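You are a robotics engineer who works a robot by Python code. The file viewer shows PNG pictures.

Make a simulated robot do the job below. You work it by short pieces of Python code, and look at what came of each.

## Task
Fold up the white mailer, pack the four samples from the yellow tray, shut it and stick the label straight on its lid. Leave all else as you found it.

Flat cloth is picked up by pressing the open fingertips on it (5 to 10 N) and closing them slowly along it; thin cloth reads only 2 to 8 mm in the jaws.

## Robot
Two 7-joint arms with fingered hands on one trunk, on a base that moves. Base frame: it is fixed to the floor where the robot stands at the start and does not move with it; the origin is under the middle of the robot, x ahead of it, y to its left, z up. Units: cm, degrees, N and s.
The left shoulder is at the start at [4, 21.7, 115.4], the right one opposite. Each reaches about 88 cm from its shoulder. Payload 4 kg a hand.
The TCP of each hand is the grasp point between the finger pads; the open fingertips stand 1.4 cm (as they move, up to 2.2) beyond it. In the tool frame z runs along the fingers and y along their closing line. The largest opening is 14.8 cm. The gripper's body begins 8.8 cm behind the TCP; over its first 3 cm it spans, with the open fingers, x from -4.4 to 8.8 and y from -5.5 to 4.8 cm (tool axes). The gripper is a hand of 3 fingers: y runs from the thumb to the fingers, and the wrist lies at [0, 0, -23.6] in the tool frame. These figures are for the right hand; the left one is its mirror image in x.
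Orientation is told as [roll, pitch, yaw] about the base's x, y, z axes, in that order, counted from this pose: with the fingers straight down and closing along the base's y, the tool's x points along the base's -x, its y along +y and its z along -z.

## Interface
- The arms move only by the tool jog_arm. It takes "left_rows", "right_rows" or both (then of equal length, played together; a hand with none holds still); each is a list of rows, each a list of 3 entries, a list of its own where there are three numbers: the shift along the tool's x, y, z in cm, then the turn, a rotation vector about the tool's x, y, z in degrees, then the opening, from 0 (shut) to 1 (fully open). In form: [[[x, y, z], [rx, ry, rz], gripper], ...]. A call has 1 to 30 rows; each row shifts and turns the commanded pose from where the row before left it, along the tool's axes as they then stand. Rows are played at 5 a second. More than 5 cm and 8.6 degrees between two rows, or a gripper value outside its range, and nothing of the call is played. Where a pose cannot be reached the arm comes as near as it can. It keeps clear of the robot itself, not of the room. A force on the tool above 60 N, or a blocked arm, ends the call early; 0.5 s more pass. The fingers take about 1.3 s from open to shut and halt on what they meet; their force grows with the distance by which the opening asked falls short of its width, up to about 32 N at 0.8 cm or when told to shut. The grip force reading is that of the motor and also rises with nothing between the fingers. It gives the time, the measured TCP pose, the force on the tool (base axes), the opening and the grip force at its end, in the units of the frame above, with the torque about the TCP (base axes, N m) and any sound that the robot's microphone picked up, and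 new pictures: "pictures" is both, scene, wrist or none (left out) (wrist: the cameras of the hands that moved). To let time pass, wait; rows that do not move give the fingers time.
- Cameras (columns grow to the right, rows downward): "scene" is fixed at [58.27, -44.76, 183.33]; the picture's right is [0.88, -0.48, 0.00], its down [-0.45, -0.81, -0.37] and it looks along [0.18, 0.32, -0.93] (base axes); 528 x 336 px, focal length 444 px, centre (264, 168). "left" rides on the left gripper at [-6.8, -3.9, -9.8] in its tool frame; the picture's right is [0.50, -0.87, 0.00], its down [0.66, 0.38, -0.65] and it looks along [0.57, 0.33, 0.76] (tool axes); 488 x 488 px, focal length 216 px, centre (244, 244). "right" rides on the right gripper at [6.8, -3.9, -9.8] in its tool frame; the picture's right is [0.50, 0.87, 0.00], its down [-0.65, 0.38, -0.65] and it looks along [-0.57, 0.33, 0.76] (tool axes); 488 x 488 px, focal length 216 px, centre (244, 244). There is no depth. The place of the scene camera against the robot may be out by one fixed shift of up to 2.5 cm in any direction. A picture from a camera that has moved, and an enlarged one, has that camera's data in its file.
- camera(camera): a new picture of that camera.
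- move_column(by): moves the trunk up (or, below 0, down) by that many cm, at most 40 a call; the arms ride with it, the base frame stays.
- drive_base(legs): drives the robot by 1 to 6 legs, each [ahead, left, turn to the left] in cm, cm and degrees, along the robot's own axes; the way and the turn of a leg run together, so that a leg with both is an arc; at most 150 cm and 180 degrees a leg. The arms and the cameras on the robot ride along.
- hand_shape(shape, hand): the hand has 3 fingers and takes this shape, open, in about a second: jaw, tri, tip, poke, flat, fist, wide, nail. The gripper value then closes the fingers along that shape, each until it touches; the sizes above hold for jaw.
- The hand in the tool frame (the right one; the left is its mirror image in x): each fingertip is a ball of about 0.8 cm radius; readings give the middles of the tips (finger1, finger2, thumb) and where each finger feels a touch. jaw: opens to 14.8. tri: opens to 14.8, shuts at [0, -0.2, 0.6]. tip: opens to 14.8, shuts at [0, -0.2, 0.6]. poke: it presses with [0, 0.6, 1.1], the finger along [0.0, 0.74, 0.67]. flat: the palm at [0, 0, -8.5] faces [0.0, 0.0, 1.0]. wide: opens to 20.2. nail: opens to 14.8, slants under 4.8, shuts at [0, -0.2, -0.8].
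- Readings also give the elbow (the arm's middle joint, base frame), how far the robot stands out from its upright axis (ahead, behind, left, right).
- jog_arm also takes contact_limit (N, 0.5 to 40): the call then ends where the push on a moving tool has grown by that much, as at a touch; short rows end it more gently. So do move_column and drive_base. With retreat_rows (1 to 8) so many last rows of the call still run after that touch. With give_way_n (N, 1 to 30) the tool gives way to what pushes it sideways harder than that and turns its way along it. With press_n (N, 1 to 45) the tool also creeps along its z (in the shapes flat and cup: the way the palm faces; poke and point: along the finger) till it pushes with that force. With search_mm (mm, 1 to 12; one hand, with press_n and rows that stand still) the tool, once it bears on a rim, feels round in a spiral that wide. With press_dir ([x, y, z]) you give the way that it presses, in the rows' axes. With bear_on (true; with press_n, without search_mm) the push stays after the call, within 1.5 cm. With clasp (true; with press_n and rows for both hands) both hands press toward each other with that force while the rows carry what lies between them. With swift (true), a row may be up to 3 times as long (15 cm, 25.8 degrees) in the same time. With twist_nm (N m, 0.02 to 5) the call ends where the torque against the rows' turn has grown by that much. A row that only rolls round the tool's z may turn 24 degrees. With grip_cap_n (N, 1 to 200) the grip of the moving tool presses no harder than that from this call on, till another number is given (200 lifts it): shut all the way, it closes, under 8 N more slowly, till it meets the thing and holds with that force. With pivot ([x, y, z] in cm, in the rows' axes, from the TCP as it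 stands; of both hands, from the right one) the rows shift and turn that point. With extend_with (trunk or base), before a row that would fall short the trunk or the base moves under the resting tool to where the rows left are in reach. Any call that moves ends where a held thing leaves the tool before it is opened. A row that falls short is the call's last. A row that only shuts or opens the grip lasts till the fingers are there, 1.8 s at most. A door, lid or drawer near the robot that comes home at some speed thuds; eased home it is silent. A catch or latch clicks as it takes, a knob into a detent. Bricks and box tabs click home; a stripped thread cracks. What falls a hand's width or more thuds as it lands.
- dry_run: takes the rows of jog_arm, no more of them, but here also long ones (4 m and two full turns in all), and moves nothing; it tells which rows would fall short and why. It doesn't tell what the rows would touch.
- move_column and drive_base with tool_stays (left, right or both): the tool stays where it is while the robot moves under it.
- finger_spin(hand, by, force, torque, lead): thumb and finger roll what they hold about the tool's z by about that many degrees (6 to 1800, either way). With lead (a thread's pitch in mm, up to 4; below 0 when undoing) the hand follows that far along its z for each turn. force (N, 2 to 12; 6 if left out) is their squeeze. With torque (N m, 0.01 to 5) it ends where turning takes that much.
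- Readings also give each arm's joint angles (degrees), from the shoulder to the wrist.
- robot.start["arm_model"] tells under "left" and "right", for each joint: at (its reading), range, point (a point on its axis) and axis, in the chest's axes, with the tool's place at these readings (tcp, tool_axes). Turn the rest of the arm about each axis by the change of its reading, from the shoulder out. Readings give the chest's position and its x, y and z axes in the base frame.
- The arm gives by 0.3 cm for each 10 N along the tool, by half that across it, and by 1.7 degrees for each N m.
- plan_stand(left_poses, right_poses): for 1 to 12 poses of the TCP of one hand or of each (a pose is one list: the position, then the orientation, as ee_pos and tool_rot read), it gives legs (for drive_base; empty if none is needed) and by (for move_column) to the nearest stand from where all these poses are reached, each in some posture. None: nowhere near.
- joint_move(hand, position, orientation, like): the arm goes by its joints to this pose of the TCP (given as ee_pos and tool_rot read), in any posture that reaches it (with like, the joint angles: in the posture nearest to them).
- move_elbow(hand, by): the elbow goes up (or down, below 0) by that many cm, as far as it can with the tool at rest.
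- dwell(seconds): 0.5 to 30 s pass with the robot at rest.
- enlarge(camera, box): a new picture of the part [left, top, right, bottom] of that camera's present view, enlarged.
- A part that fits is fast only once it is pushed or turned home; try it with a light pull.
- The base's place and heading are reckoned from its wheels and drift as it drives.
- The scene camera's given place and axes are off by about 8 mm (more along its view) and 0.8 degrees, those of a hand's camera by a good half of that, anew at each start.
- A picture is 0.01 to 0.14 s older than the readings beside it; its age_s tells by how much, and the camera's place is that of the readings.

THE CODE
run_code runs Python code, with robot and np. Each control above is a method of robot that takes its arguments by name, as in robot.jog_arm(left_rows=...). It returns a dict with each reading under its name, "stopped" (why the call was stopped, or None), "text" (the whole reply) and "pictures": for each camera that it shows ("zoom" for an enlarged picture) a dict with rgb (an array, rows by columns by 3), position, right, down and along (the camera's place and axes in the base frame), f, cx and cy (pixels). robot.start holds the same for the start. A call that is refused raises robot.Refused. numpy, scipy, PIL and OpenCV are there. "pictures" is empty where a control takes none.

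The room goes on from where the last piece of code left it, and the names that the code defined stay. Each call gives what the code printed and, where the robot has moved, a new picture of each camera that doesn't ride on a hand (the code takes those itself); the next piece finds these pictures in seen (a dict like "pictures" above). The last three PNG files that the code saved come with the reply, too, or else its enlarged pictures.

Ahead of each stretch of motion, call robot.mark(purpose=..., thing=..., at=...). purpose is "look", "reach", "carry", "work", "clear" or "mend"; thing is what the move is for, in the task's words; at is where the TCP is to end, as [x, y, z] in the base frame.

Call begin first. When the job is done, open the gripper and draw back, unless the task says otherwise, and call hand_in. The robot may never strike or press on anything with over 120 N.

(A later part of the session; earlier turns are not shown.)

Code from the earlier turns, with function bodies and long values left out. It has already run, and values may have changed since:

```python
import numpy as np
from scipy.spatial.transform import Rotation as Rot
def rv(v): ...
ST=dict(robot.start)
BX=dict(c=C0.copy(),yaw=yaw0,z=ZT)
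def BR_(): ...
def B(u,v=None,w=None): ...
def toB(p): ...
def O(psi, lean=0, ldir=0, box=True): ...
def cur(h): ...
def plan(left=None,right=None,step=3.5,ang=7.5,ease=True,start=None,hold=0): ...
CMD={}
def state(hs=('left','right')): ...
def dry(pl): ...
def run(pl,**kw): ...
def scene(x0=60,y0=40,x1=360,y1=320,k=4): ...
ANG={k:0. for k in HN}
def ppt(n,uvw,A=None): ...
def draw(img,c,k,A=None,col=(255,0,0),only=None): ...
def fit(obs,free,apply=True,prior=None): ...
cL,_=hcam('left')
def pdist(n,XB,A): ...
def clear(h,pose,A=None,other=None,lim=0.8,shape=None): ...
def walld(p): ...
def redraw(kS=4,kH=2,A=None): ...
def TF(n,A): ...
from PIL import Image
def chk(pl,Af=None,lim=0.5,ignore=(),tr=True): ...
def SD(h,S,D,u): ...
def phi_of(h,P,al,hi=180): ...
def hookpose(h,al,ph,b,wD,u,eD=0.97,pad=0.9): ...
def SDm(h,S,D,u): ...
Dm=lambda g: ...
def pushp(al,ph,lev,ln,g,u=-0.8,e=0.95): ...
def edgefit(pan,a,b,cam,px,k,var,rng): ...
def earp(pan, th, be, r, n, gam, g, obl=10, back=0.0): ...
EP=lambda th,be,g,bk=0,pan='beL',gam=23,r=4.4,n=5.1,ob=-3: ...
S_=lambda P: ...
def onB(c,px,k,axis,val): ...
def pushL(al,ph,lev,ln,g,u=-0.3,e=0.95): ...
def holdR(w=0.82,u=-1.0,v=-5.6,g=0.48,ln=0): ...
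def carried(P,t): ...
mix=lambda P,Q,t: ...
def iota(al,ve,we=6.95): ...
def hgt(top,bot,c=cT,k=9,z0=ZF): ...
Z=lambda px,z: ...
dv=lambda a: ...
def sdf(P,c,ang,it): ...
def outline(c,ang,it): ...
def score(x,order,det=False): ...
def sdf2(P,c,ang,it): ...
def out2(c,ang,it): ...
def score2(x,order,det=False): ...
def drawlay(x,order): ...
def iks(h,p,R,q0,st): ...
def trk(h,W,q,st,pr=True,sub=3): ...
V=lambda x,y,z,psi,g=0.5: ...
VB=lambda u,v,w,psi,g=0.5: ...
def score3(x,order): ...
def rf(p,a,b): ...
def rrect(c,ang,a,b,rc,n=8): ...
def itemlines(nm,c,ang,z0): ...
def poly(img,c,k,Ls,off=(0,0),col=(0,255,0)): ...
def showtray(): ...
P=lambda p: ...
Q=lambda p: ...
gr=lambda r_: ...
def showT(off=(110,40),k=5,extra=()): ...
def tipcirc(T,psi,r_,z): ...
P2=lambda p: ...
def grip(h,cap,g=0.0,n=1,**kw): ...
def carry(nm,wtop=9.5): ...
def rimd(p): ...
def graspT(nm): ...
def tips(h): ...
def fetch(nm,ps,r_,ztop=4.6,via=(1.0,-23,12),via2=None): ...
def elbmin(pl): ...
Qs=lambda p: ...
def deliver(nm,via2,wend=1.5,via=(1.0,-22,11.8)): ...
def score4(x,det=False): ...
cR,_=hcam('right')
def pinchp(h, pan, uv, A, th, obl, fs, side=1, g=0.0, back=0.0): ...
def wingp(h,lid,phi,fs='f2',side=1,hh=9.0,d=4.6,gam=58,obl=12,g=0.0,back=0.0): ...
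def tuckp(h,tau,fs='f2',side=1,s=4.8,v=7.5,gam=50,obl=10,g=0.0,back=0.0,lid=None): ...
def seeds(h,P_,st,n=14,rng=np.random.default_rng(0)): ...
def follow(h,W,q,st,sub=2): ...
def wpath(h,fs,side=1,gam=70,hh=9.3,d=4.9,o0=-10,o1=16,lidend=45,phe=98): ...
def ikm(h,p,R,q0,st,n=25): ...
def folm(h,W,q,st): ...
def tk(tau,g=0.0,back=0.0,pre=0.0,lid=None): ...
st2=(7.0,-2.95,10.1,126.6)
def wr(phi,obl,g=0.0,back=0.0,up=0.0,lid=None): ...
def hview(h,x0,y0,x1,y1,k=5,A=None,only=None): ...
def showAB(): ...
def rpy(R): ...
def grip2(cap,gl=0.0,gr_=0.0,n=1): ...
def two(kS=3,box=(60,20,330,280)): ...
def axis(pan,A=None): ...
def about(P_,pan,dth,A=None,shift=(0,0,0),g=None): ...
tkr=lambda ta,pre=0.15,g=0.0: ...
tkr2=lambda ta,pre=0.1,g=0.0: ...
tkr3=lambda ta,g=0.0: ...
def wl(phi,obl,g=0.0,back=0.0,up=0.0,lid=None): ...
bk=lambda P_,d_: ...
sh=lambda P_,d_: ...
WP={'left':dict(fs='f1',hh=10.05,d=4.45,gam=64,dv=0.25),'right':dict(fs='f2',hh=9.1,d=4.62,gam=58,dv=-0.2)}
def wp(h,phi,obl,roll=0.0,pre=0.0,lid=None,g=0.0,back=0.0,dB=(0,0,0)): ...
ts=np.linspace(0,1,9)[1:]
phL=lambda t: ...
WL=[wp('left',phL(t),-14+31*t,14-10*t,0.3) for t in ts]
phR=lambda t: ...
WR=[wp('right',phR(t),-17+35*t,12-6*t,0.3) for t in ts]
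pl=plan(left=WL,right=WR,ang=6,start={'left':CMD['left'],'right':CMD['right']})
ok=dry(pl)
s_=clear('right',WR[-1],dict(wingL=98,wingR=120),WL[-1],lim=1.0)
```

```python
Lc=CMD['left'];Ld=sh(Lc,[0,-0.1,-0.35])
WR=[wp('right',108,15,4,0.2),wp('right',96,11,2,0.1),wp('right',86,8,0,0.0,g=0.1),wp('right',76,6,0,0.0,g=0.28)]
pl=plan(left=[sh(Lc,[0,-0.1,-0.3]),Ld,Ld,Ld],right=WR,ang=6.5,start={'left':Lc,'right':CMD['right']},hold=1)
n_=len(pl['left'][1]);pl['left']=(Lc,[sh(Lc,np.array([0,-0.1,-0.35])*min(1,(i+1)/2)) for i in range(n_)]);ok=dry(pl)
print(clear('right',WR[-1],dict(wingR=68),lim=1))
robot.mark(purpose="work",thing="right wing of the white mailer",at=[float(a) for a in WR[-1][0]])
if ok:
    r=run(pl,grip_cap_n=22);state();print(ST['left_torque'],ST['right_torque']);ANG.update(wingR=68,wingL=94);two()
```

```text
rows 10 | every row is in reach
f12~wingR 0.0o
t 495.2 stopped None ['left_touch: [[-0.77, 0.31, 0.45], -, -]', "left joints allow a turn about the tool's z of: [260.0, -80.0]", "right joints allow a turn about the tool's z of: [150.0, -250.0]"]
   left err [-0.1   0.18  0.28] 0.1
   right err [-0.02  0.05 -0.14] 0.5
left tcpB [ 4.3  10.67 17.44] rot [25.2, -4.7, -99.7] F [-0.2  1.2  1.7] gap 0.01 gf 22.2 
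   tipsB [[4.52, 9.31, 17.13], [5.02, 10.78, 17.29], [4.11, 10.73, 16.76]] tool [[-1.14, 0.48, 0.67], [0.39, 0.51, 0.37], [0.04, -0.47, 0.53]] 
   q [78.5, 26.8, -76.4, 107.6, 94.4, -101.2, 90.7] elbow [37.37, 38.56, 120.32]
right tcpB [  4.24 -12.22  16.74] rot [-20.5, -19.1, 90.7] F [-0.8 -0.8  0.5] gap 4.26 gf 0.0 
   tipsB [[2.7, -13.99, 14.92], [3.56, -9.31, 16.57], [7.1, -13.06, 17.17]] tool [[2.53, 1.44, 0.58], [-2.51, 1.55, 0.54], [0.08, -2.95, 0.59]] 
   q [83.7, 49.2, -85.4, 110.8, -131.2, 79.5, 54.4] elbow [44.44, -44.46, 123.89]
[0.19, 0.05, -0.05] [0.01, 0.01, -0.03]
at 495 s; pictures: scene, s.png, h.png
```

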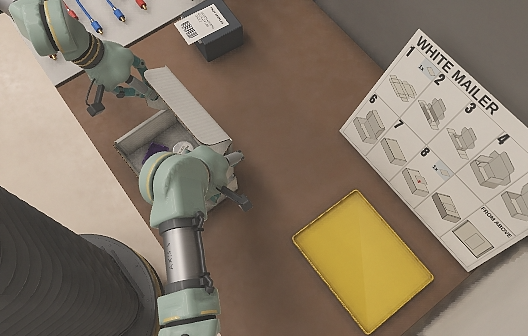

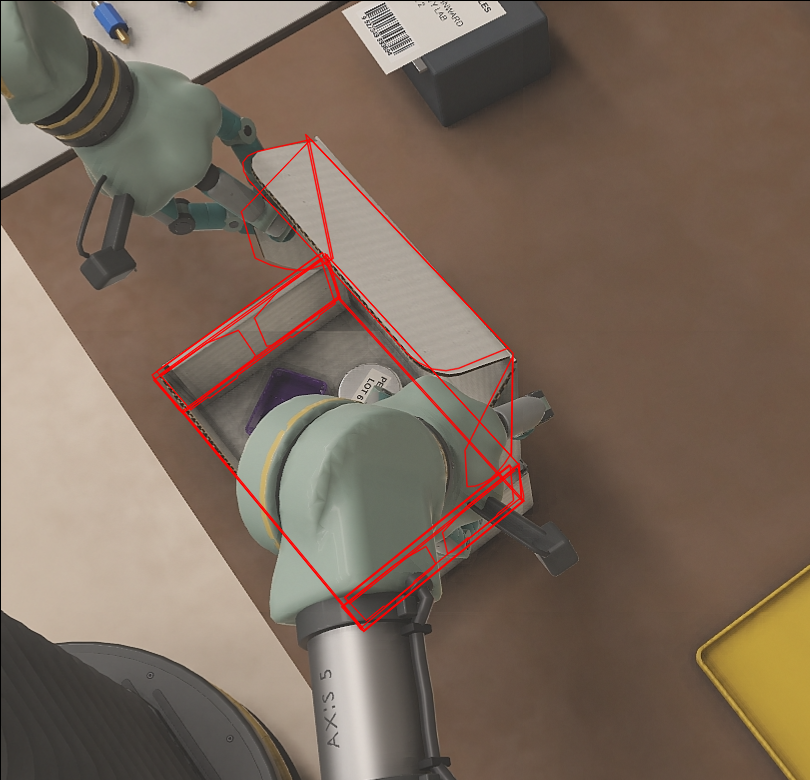

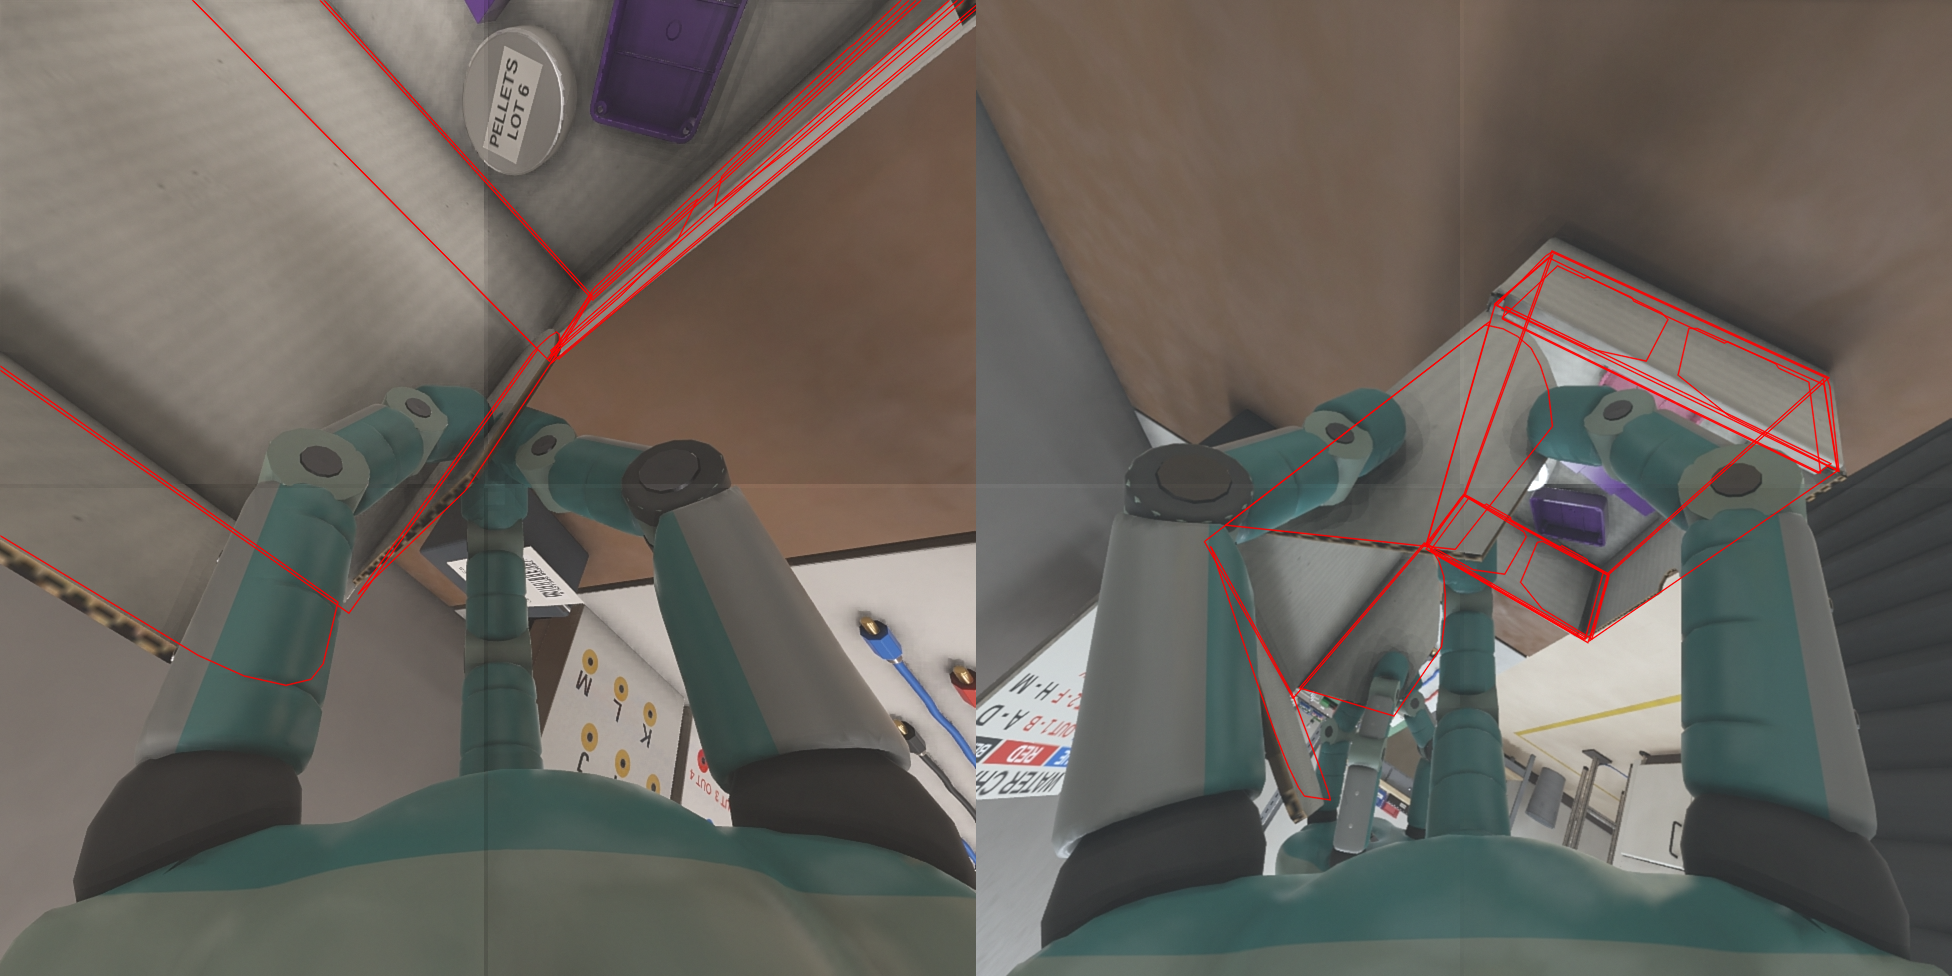

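```python
BX['c']=BX['c']+dv(12.5-90)*0.25
def pushR(phi,lid=None,off=0.0,hh=10.0,d=4.1,R=None,g=0.0):
    A_=dict(ANG,wingR=phi,lid=ANG['lid'] if lid is None else lid);R=RP if R is None else R
    Rp,_=TF('wingR',A_);n_=BR_()@Rp[:,2];X=B(ppt('wingR',(14.64+hh,-10.67-d,-0.1),A_))
    tps=np.array([[0.62*np.cos(np.radians(a)),0.62*np.sin(np.radians(a)),0.5] for a in(30,150,270)])@R.T
    return (X-tps.mean(0)-n_*(0.85+off+((tps-tps.mean(0))@n_).max()),R,g)
RP=O(120,42,275)
pR=cur('right');b0=sh(bk(pR,4.2),[0.1,-0.5,0]);pre=pushR(68,off=1.3);m1=mix(b0,pre,0.55);m1=(B(2.3,-16.3,19.5),m1[1],0.1)
pl=plan(right=[b0,m1,pre]);ok=dry(pl);chk(pl,dict(wingR=66),lim=0.9);print(toB(b0[0]),toB(pre[0]),elbmin(pl)[-1])
W=[pre,pushR(68),pushR(83),pushR(98)]+[pushR(98,l_) for l_ in(10,22,34,46)]
for P_,A_ in zip(W[1:],[dict(wingR=68),dict(wingR=83),dict(wingR=98)]+[dict(wingR=98,lid=l_) for l_ in(10,22,34,46)]):print(clear('right',P_,A_,lim=1.0))
f_=folm('right',W,ST['right_joint angles'],st2);print([int(a[3].min()) for a in f_],f_[0][0].round(),f_[-1][0].round(),[round(walld(a[2][3])) for a in f_])
```

```text
rows 10 | every row is in reach
0 R [  3.6 -12.5  18.3] th2~wingR 0.1o
1 R [  2.7 -13.4  20.4] th2~wingR 0.8o
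7 R [  4.1 -15.8  18.4] f22~wingR 0.8o
8 R [  5.5 -15.3  17.8] f22~wingR 0.7o
9 R [  6.2 -14.9  17.5] f21~wingR 0.5o
{'right': array([ 82,  43, -84,  64, -83,  96, -45])}
[  2.64061904 -13.43275852  20.45623981] [  6.19855793 -14.91202051  17.48893461] 20.3
f21~wingR -0.6o
f22~wingR -0.2o
th1~lid 0.8i, th2~wingR -0.2o
th1~lid 0.4i, th1~wingR -0.3o
th1~lid 0.1i, th1~wingR -0.3o
th1~lid 0.0i, th1~wingR -0.3o
th1~lid 0.0i, th1~wingR -0.3o
[61, 63, 64, 64, 65, 60, 56, 54] [ 82.  43. -84.  63. -83.  96. -46.] [ 72.  52. -81.  89. -84.  78. -28.] [20, 20, 20, 20, 18, 17, 16, 16]
at 495 s; pictures: scene
```

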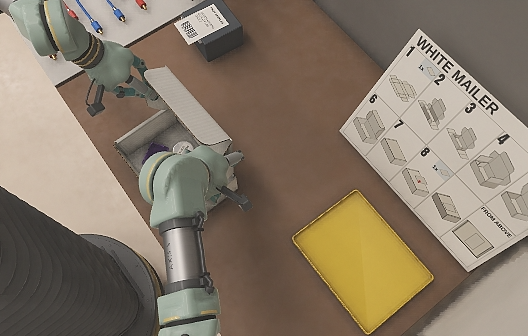

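```python
for ln,ld,ps in((55,275,120),(58,280,125),(58,270,120)):
    RP=O(ps,ln,ld);print(ln,ld,ps,[clear('right',pushR(ph,l_,d=4.2),dict(wingR=ph,lid=l_),lim=0.9) for ph,l_ in((68,-3),(98,-3),(98,22),(98,47))])
RP=O(122,57,277)
pre=pushR(68,off=1.3,d=4.2);m1=mix(b0,pre,0.55);m1=(B(2.3,-16.3,19.5),m1[1],0.1)
W=[pre,pushR(68),pushR(83),pushR(98)]+[pushR(98,l_) for l_ in(10,22,34,46)]
f_=folm('right',W,ST['right_joint angles'],st2);print([int(a[3].min()) for a in f_],f_[0][0].round(),f_[-1][0].round(),[round(walld(a[2][3])) for a in f_],f_[-1][2][3].round(),f_[-1][2][5].round())
pl=plan(right=[b0,m1,pre]);ok=dry(pl);chk(pl,dict(wingR=66),lim=0.9)
```

```text
55 275 120 ['f22~wingR -0.2o', 'th2~wingR -0.2o', 'th1~lid 0.6i, th2~wingR -0.2o', 'th1~lid 0.5i, th2~wingR -0.2o']
58 280 125 ['f22~wingR -0.2o', 'th2~wingR -0.2o', 'th1~lid 0.5i, th2~wingR -0.2o', 'th1~lid 0.4i, th2~wingR -0.2o']
58 270 120 ['f22~wingR -0.2o', 'th2~wingR -0.2o', 'th1~lid 0.8i, th2~wingR -0.2o', 'th1~lid 0.7i, th2~wingR -0.2o']
[48, 52, 56, 59, 66, 70, 66, 65] [ 76.  40. -80.  50. -75. 105. -63.] [ 63.  51. -75.  79. -71.  84. -47.] [22, 21, 21, 21, 19, 18, 17, 16] [ 42. -46. 116.] [ 65. -31. 111.]
rows 11 | every row is in reach
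0 R [  3.6 -12.5  18.3] th2~wingR 0.1o
1 R [  2.7 -13.4  20.4] th2~wingR 0.9o
8 R [  4.3 -15.7  18.3] f22~wingR 0.8o
9 R [  5.5 -15.3  17.7] f22~wingR 0.9o
{'right': array([ 76,  40, -80,  51, -75, 105, -62])}
at 495 s; pictures: scene
```

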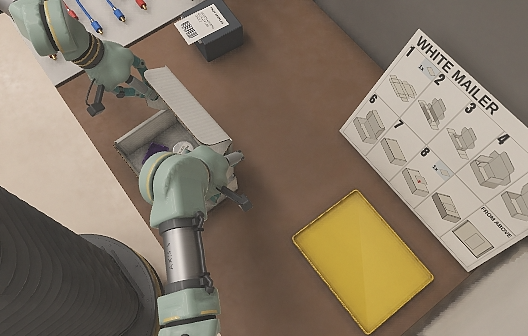

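```python
RP=O(121,57,274)
def pushR(phi,lid=None,off=0.0,hh=10.0,d=4.2,R=None,g=0.03):
    A_=dict(ANG,wingR=phi,lid=ANG['lid'] if lid is None else lid);R=RP if R is None else R
    Rp,_=TF('wingR',A_);n_=BR_()@Rp[:,2];X=B(ppt('wingR',(14.64+hh,-10.67-d,-0.1),A_));r_=0.65+7.6*g
    tps=np.array([[r_*np.cos(np.radians(a)),r_*np.sin(np.radians(a)),0.56] for a in(30,150,270)])@R.T;i_=np.argsort(tps@n_)[1:]
    return (X-tps[i_].mean(0)-n_*(0.85+off+((tps-tps[i_].mean(0))@n_).max()),R,g)
pre=pushR(68,off=1.4);m1=mix(b0,pre,0.55);m1=(B(2.3,-16.5,19.8),m1[1],0.1)
pl=plan(right=[b0,m1,pre]);ok=dry(pl);chk(pl,dict(wingR=66),lim=0.7,tr=False)
robot.mark(purpose="reach",thing="right wing of the white mailer",at=[float(a) for a in pushR(68)[0]])
if ok:
    r=run(pl);state();ANG['wingR']=66;two()
```

```text
rows 11 | every row is in reach
0 R [  3.6 -12.5  18.3] th2~wingR 0.1o
{'right': array([  84,   49,  -85,  111, -131,   80,   54])}
t 498.0 stopped None ['left_touch: [[-0.62, 0.29, 0.49], -, -]', "right joints allow a turn about the tool's z of: [240.0, -110.0]"]
   right err [-0.12  0.04  0.11] 0.4
left tcpB [ 4.31 10.9  17.44] rot [25.2, -4.6, -99.7] F [-0.6  1.5  1.9] gap 0.01 gf 21.2 
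   tipsB [[4.53, 9.54, 17.13], [5.02, 11.01, 17.29], [4.11, 10.96, 16.76]] tool [[-1.14, 0.48, 0.67], [0.39, 0.51, 0.37], [0.04, -0.47, 0.53]] 
   q [78.5, 26.8, -76.4, 107.7, 94.4, -101.2, 90.8] elbow [37.37, 38.56, 120.32]
right tcpB [  5.96 -15.23  17.18] rot [-34.9, -48.7, 149.5] F [ 0.6  0.1 -0.5] gap 0.55 gf 0.0 
   tipsB [[5.85, -15.32, 16.04], [5.06, -14.46, 17.35], [6.71, -14.44, 17.27]] tool [[0.84, 0.55, 0.55], [-0.91, 0.48, 0.61], [-0.06, -0.93, 0.57]] 
   q [74.1, 42.8, -76.2, 55.7, -74.7, 100.1, -58.4] elbow [45.98, -41.24, 119.2]
at 498 s; pictures: scene, s.png, h.png
```

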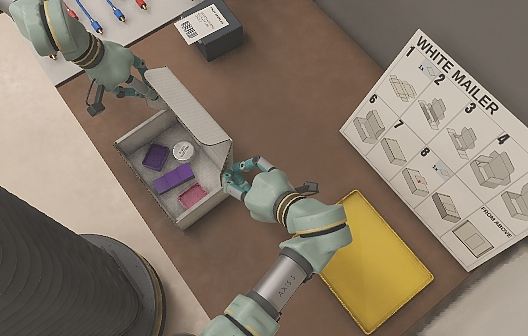

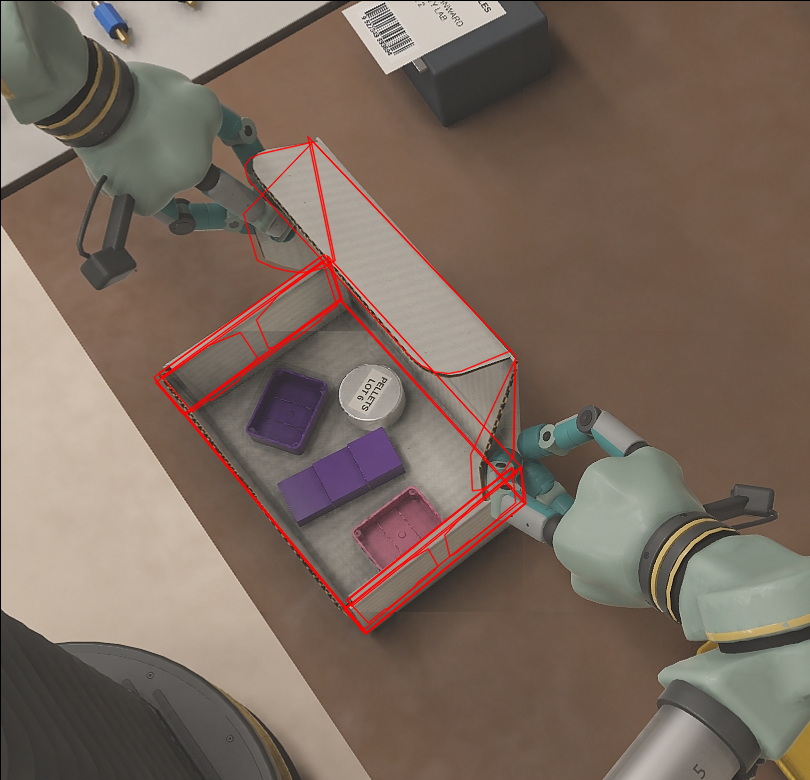

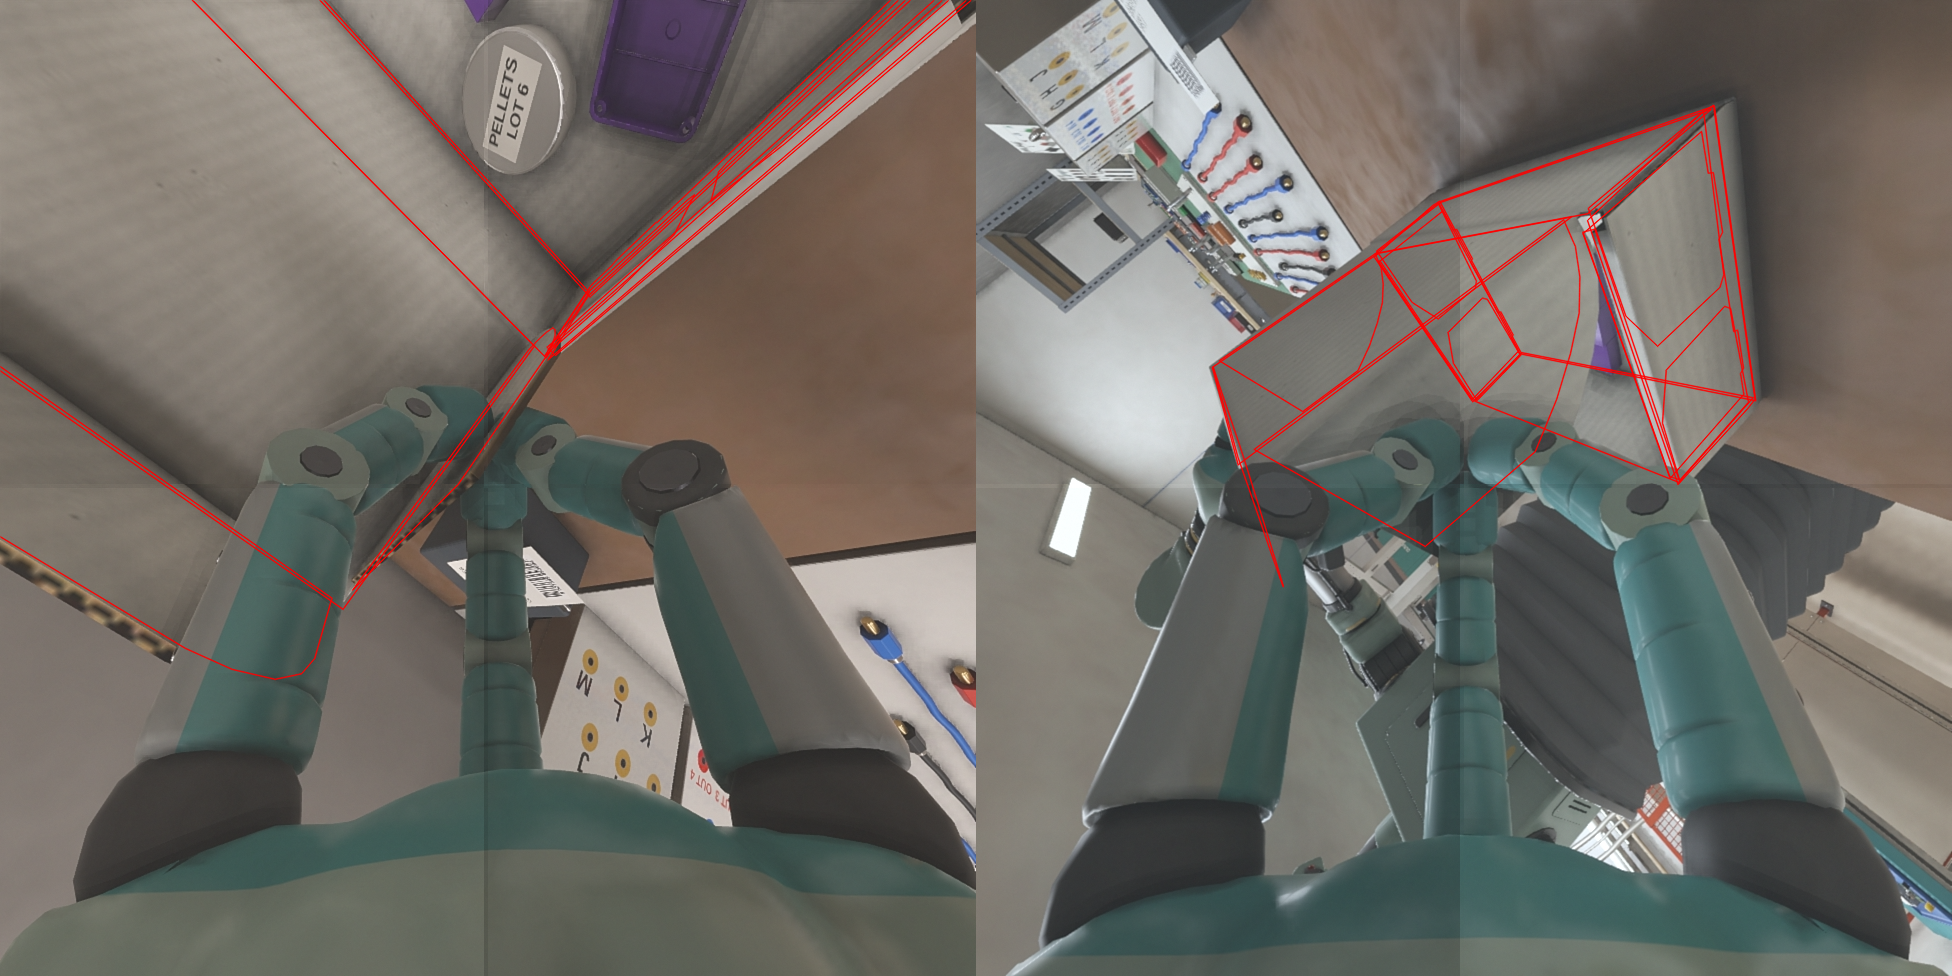

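```python
cZ,mZ=scene(100,55,250,240,k=7);Image.fromarray(draw(mZ,cZ,7,only=['lid','tuck','wingL','wingR','front','topL','topR'])).save('a.png')
```

```text
at 498 s; pictures: a.png
```

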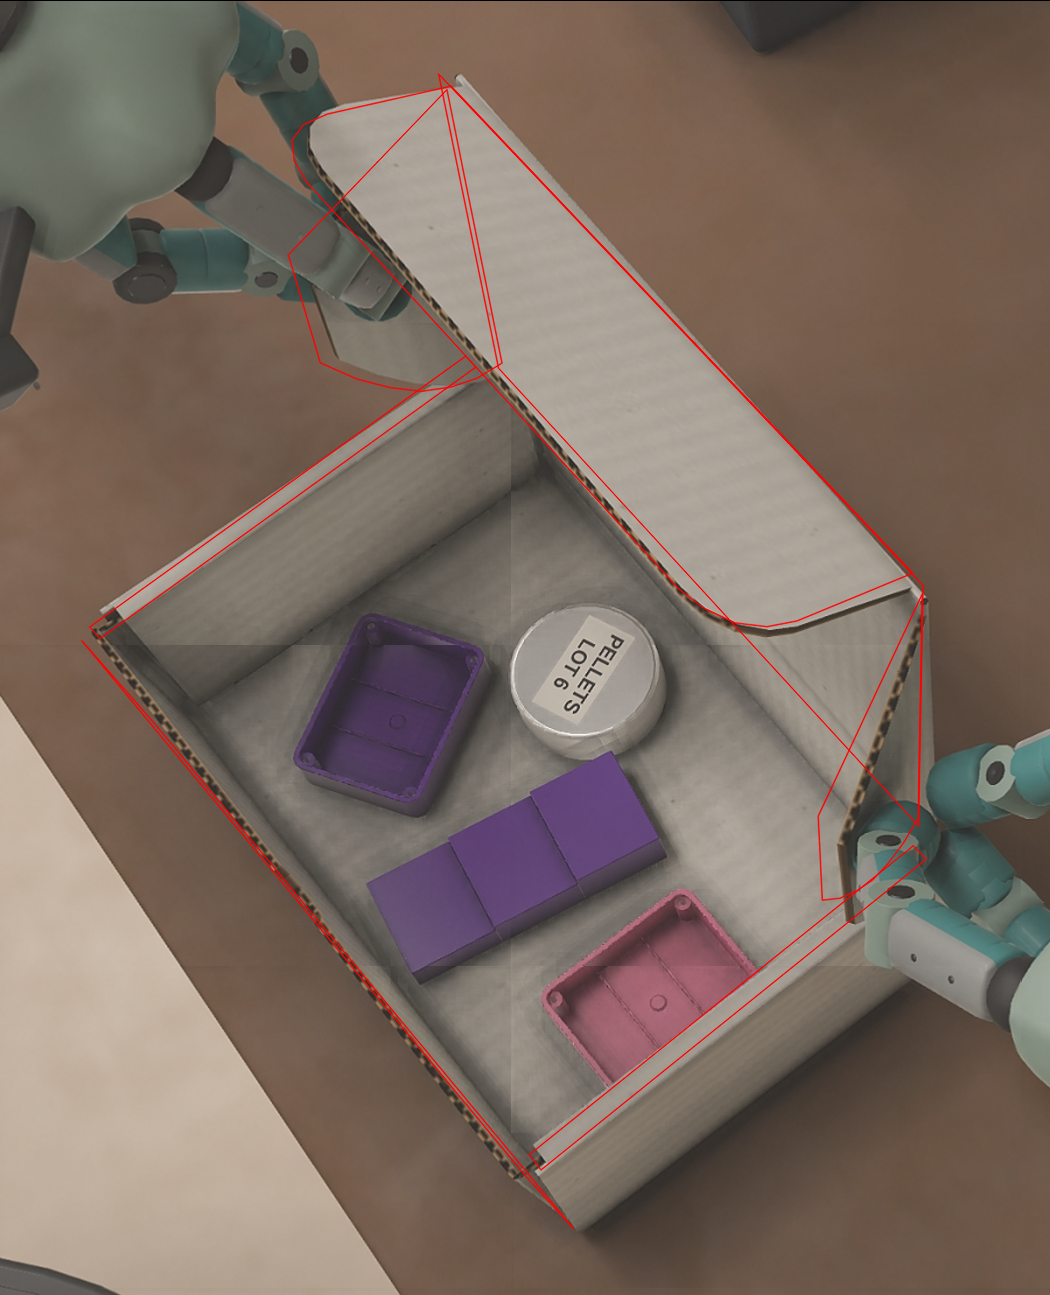

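```python
obs=[('lid',(29.57,10.67,-0.1),cZ,(461,79),7),('lid',(29.57,-10.67,-0.1),cZ,(924,599),7),('wingR',(26.73,-16.8,-0.1),cZ,(843,843),7),('wingR',(21.24,-16.8,-0.1),cZ,(850,921),7),('wingL',(21.24,16.8,-0.1),cZ,(337,359),7),
('front',(-14.64,11.5,-0.1),cZ,(96,629),7),('front',(-14.64,-11.5,-0.1),cZ,(517,1176),7),('tuck',(35.4,-9.55,-0.1),cZ,(733,629),7),('tuck',(35.4,9.55,-0.1),cZ,(311,130),7),('base',(-7.8,-11.95,-0.22),cZ,(581,1232),7),
('base',(7.8,-11.95,-0.22),cR,(1733-976,98),2),('base',(-7.8,-11.95,-0.22),cR,(1763-976,398),2),('lid',(29.57,10.67,-0.22),cR,(1211-976,368),2),('wingL',(26.73,16.8,-0.1),cL,(473,484),2)]
fit(obs,['x','y','yaw','z','back','lid','tuck','wingL','wingR','front'],prior={'back':(87,1.0),'front':(87,1.5),'z':(86.36,0.05)})
Image.fromarray(draw(mZ,cZ,7,only=['lid','tuck','wingL','wingR','front','topL','topR'])).save('a.png');redraw(3,2)
print(pdist('wingL',toB(tips('left')),ANG)[1].round(2).tolist(),pdist('wingR',toB(tips('right')),ANG)[1].round(2).tolist())
```

```text
{'x': np.float64(58.48), 'y': np.float64(-0.98), 'yaw': np.float64(10.94), 'z': np.float64(86.4), 'back': np.float64(85.66), 'lid': np.float64(1.18), 'tuck': np.float64(58.53), 'wingL': np.float64(91.67), 'wingR': np.float64(59.06), 'front': np.float64(87.57)} res cm [0.24 0.14 0.12 0.07 0.18 0.08 0.09 0.07 0.2  0.41 0.36 0.16 0.39 0.18]
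[[24.74, 15.5, 0.68], [24.92, 15.01, -0.79], [24.34, 15.89, -0.74]] [[23.76, -15.29, -2.46], [25.02, -15.61, -1.28], [25.03, -14.17, -2.08]]
at 498 s; pictures: a.png, s.png, h.png
```

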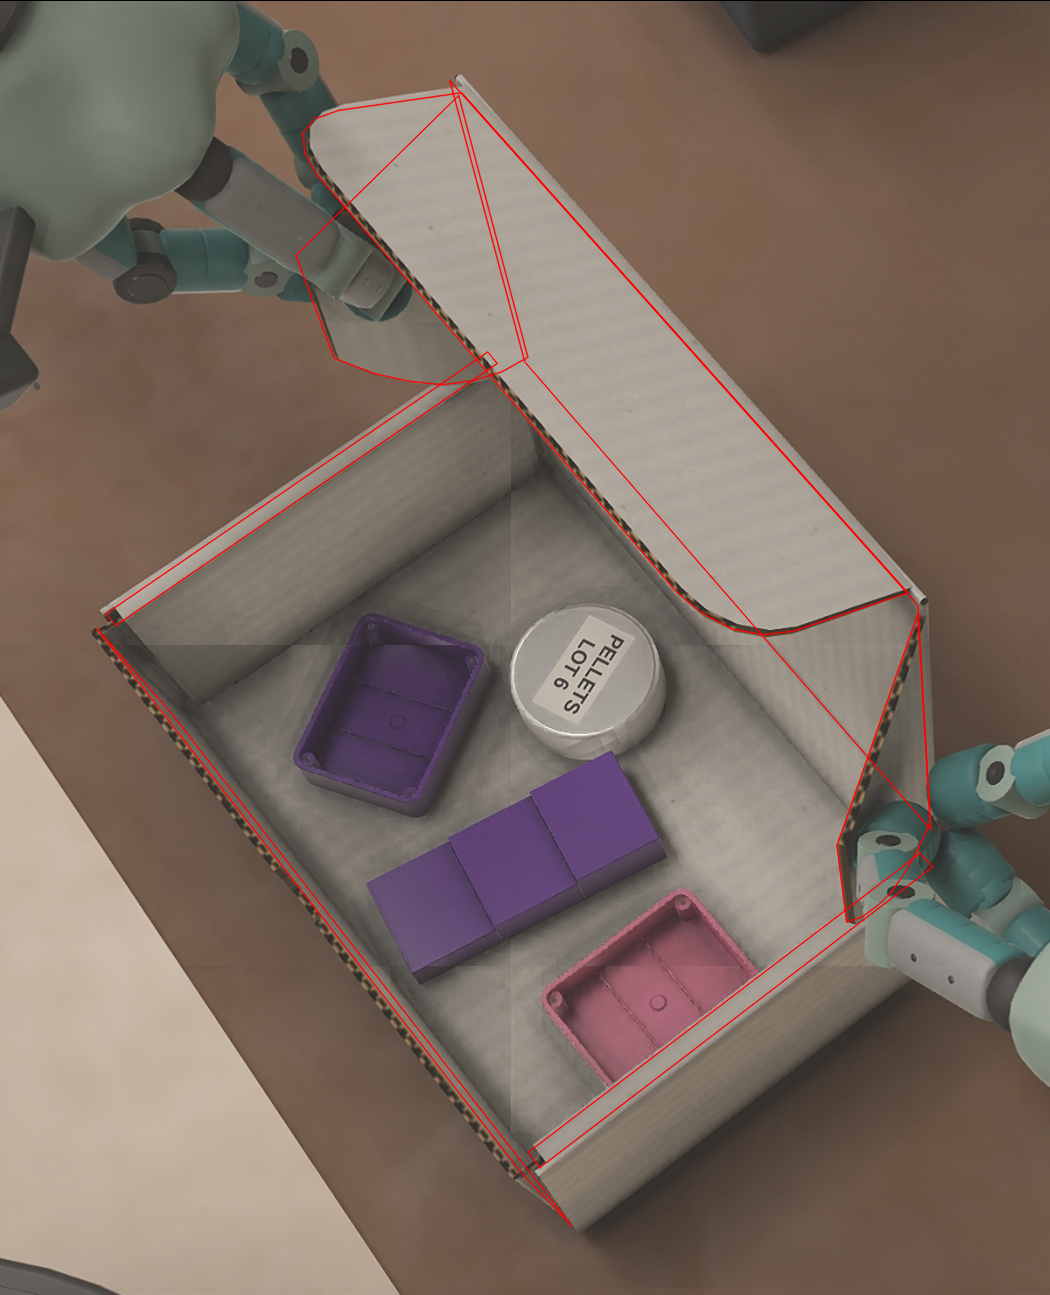

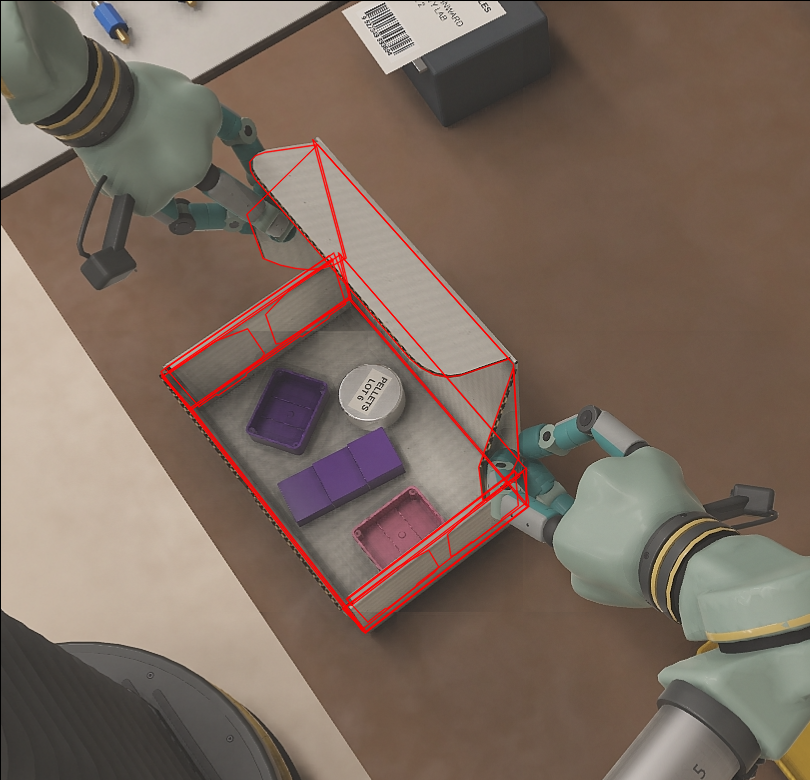

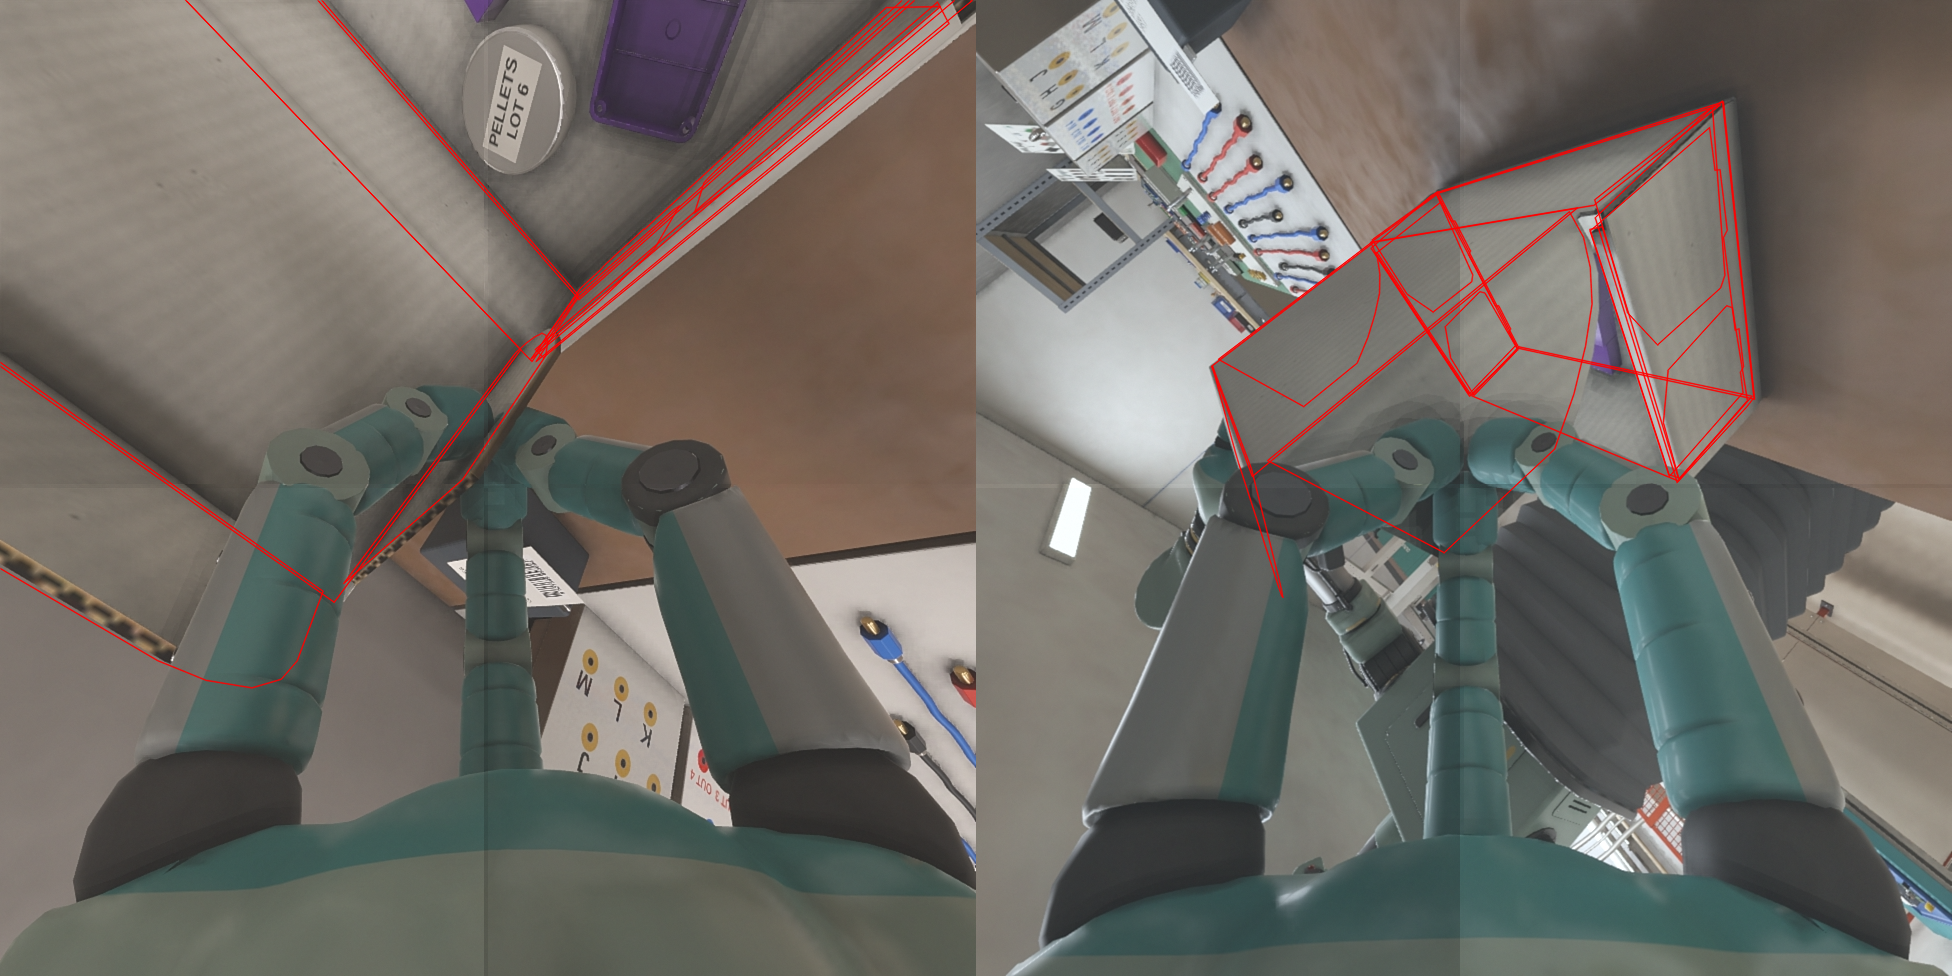

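```python
lid0=ANG['lid'];Lc=CMD['left']
def Lp(dphi,lid,down=0.0):
    P_=about(Lc,'wingL',dphi);P_=about(P_,'lid',lid-lid0);return sh(P_,[0,0,-down])
seq=[(59,0,lid0),(72,2,lid0),(86,5,lid0+1.5),(97,7,lid0+5),(101,7.5,lid0+12)]
WR=[pushR(ph,l_) for ph,dl,l_ in seq];WL=[Lp(dl,l_,0.05*i) for i,(ph,dl,l_) in enumerate(seq)]
def lock(WL,WR,n,startL=None,startR=None):
    # both hands through their waypoints in step, n[i] rows to each
    out={}
    for h,W_,s_ in(('left',WL,startL),('right',WR,startR)):
        if W_ is None:continue
        s_=s_ or cur(h);ps=[];prev=s_
        for P_,k_ in zip(W_,n):ps+=[mix(prev,P_,(j+1)/k_) for j in range(k_)];prev=P_
        out[h]=(s_,ps)
    return out
pl=lock(WL,WR,[1,2,2,2,2],Lc);ok=dry(pl)
print(clear('left',WL[-1],dict(wingL=99,lid=13),lim=0.8))
robot.mark(purpose="work",thing="wings and lid of the white mailer",at=[float(a) for a in pushR(100,46)[0]])
if ok:
    r=run(pl);state();print(ST['left_torque'],ST['right_torque']);ANG.update(wingL=98,wingR=99,lid=lid0+12);two()
    cZ,mZ=scene(100,55,250,240,k=7);Image.fromarray(draw(mZ,cZ,7,only=['lid','tuck','wingL','wingR','front','topL','topR'])).save('a.png')
```

```text
rows 9 | every row is in reach
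f12~wingL -0.7i
t 500.5 stopped None ['left_touch: [[-0.79, 0.27, 0.5], -, -]', 'right_touch: [-, -, [-0.5, -1.08, 1.5]]', "left joints allow a turn about the tool's z of: [310.0, -60.0]", "right joints allow a turn about the tool's z of: [250.0, -120.0]"]
   left err [-0.12  0.14  0.35] 0.6
   right err [-0.12 -0.03 -0.13] 0.2
left tcpB [ 1.61 10.44 16.26] rot [37.2, -1.2, -92.5] F [-1.9  2.6  6.4] gap 0.01 gf 21.7 
   tipsB [[2.11, 9.14, 16.04], [2.31, 10.67, 16.26], [1.56, 10.47, 15.55]] tool [[-1.14, 0.48, 0.67], [0.39, 0.51, 0.37], [0.04, -0.47, 0.53]] 
   q [76.3, 25.6, -83.0, 120.3, 77.8, -108.3, 113.9] elbow [37.37, 37.62, 118.75]
right tcpB [  2.3  -11.63  15.9 ] rot [-34.9, -48.2, 149.6] F [-0.2 -1.7  1.2] gap 0.32 gf 0.0 
   tipsB [[2.3, -11.77, 14.76], [1.38, -10.88, 16.06], [3.03, -10.8, 15.93]] tool [[0.91, 0.49, 0.5], [-0.91, 0.48, 0.61], [-0.02, -0.91, 0.61]] 
   q [68.9, 47.5, -73.1, 73.2, -73.2, 87.5, -45.7] elbow [43.42, -43.81, 117.55]
[0.12, 0.07, 0.04] [0.02, 0.02, 0.0]
at 500 s; pictures: scene, s.png, h.png, a.png
```

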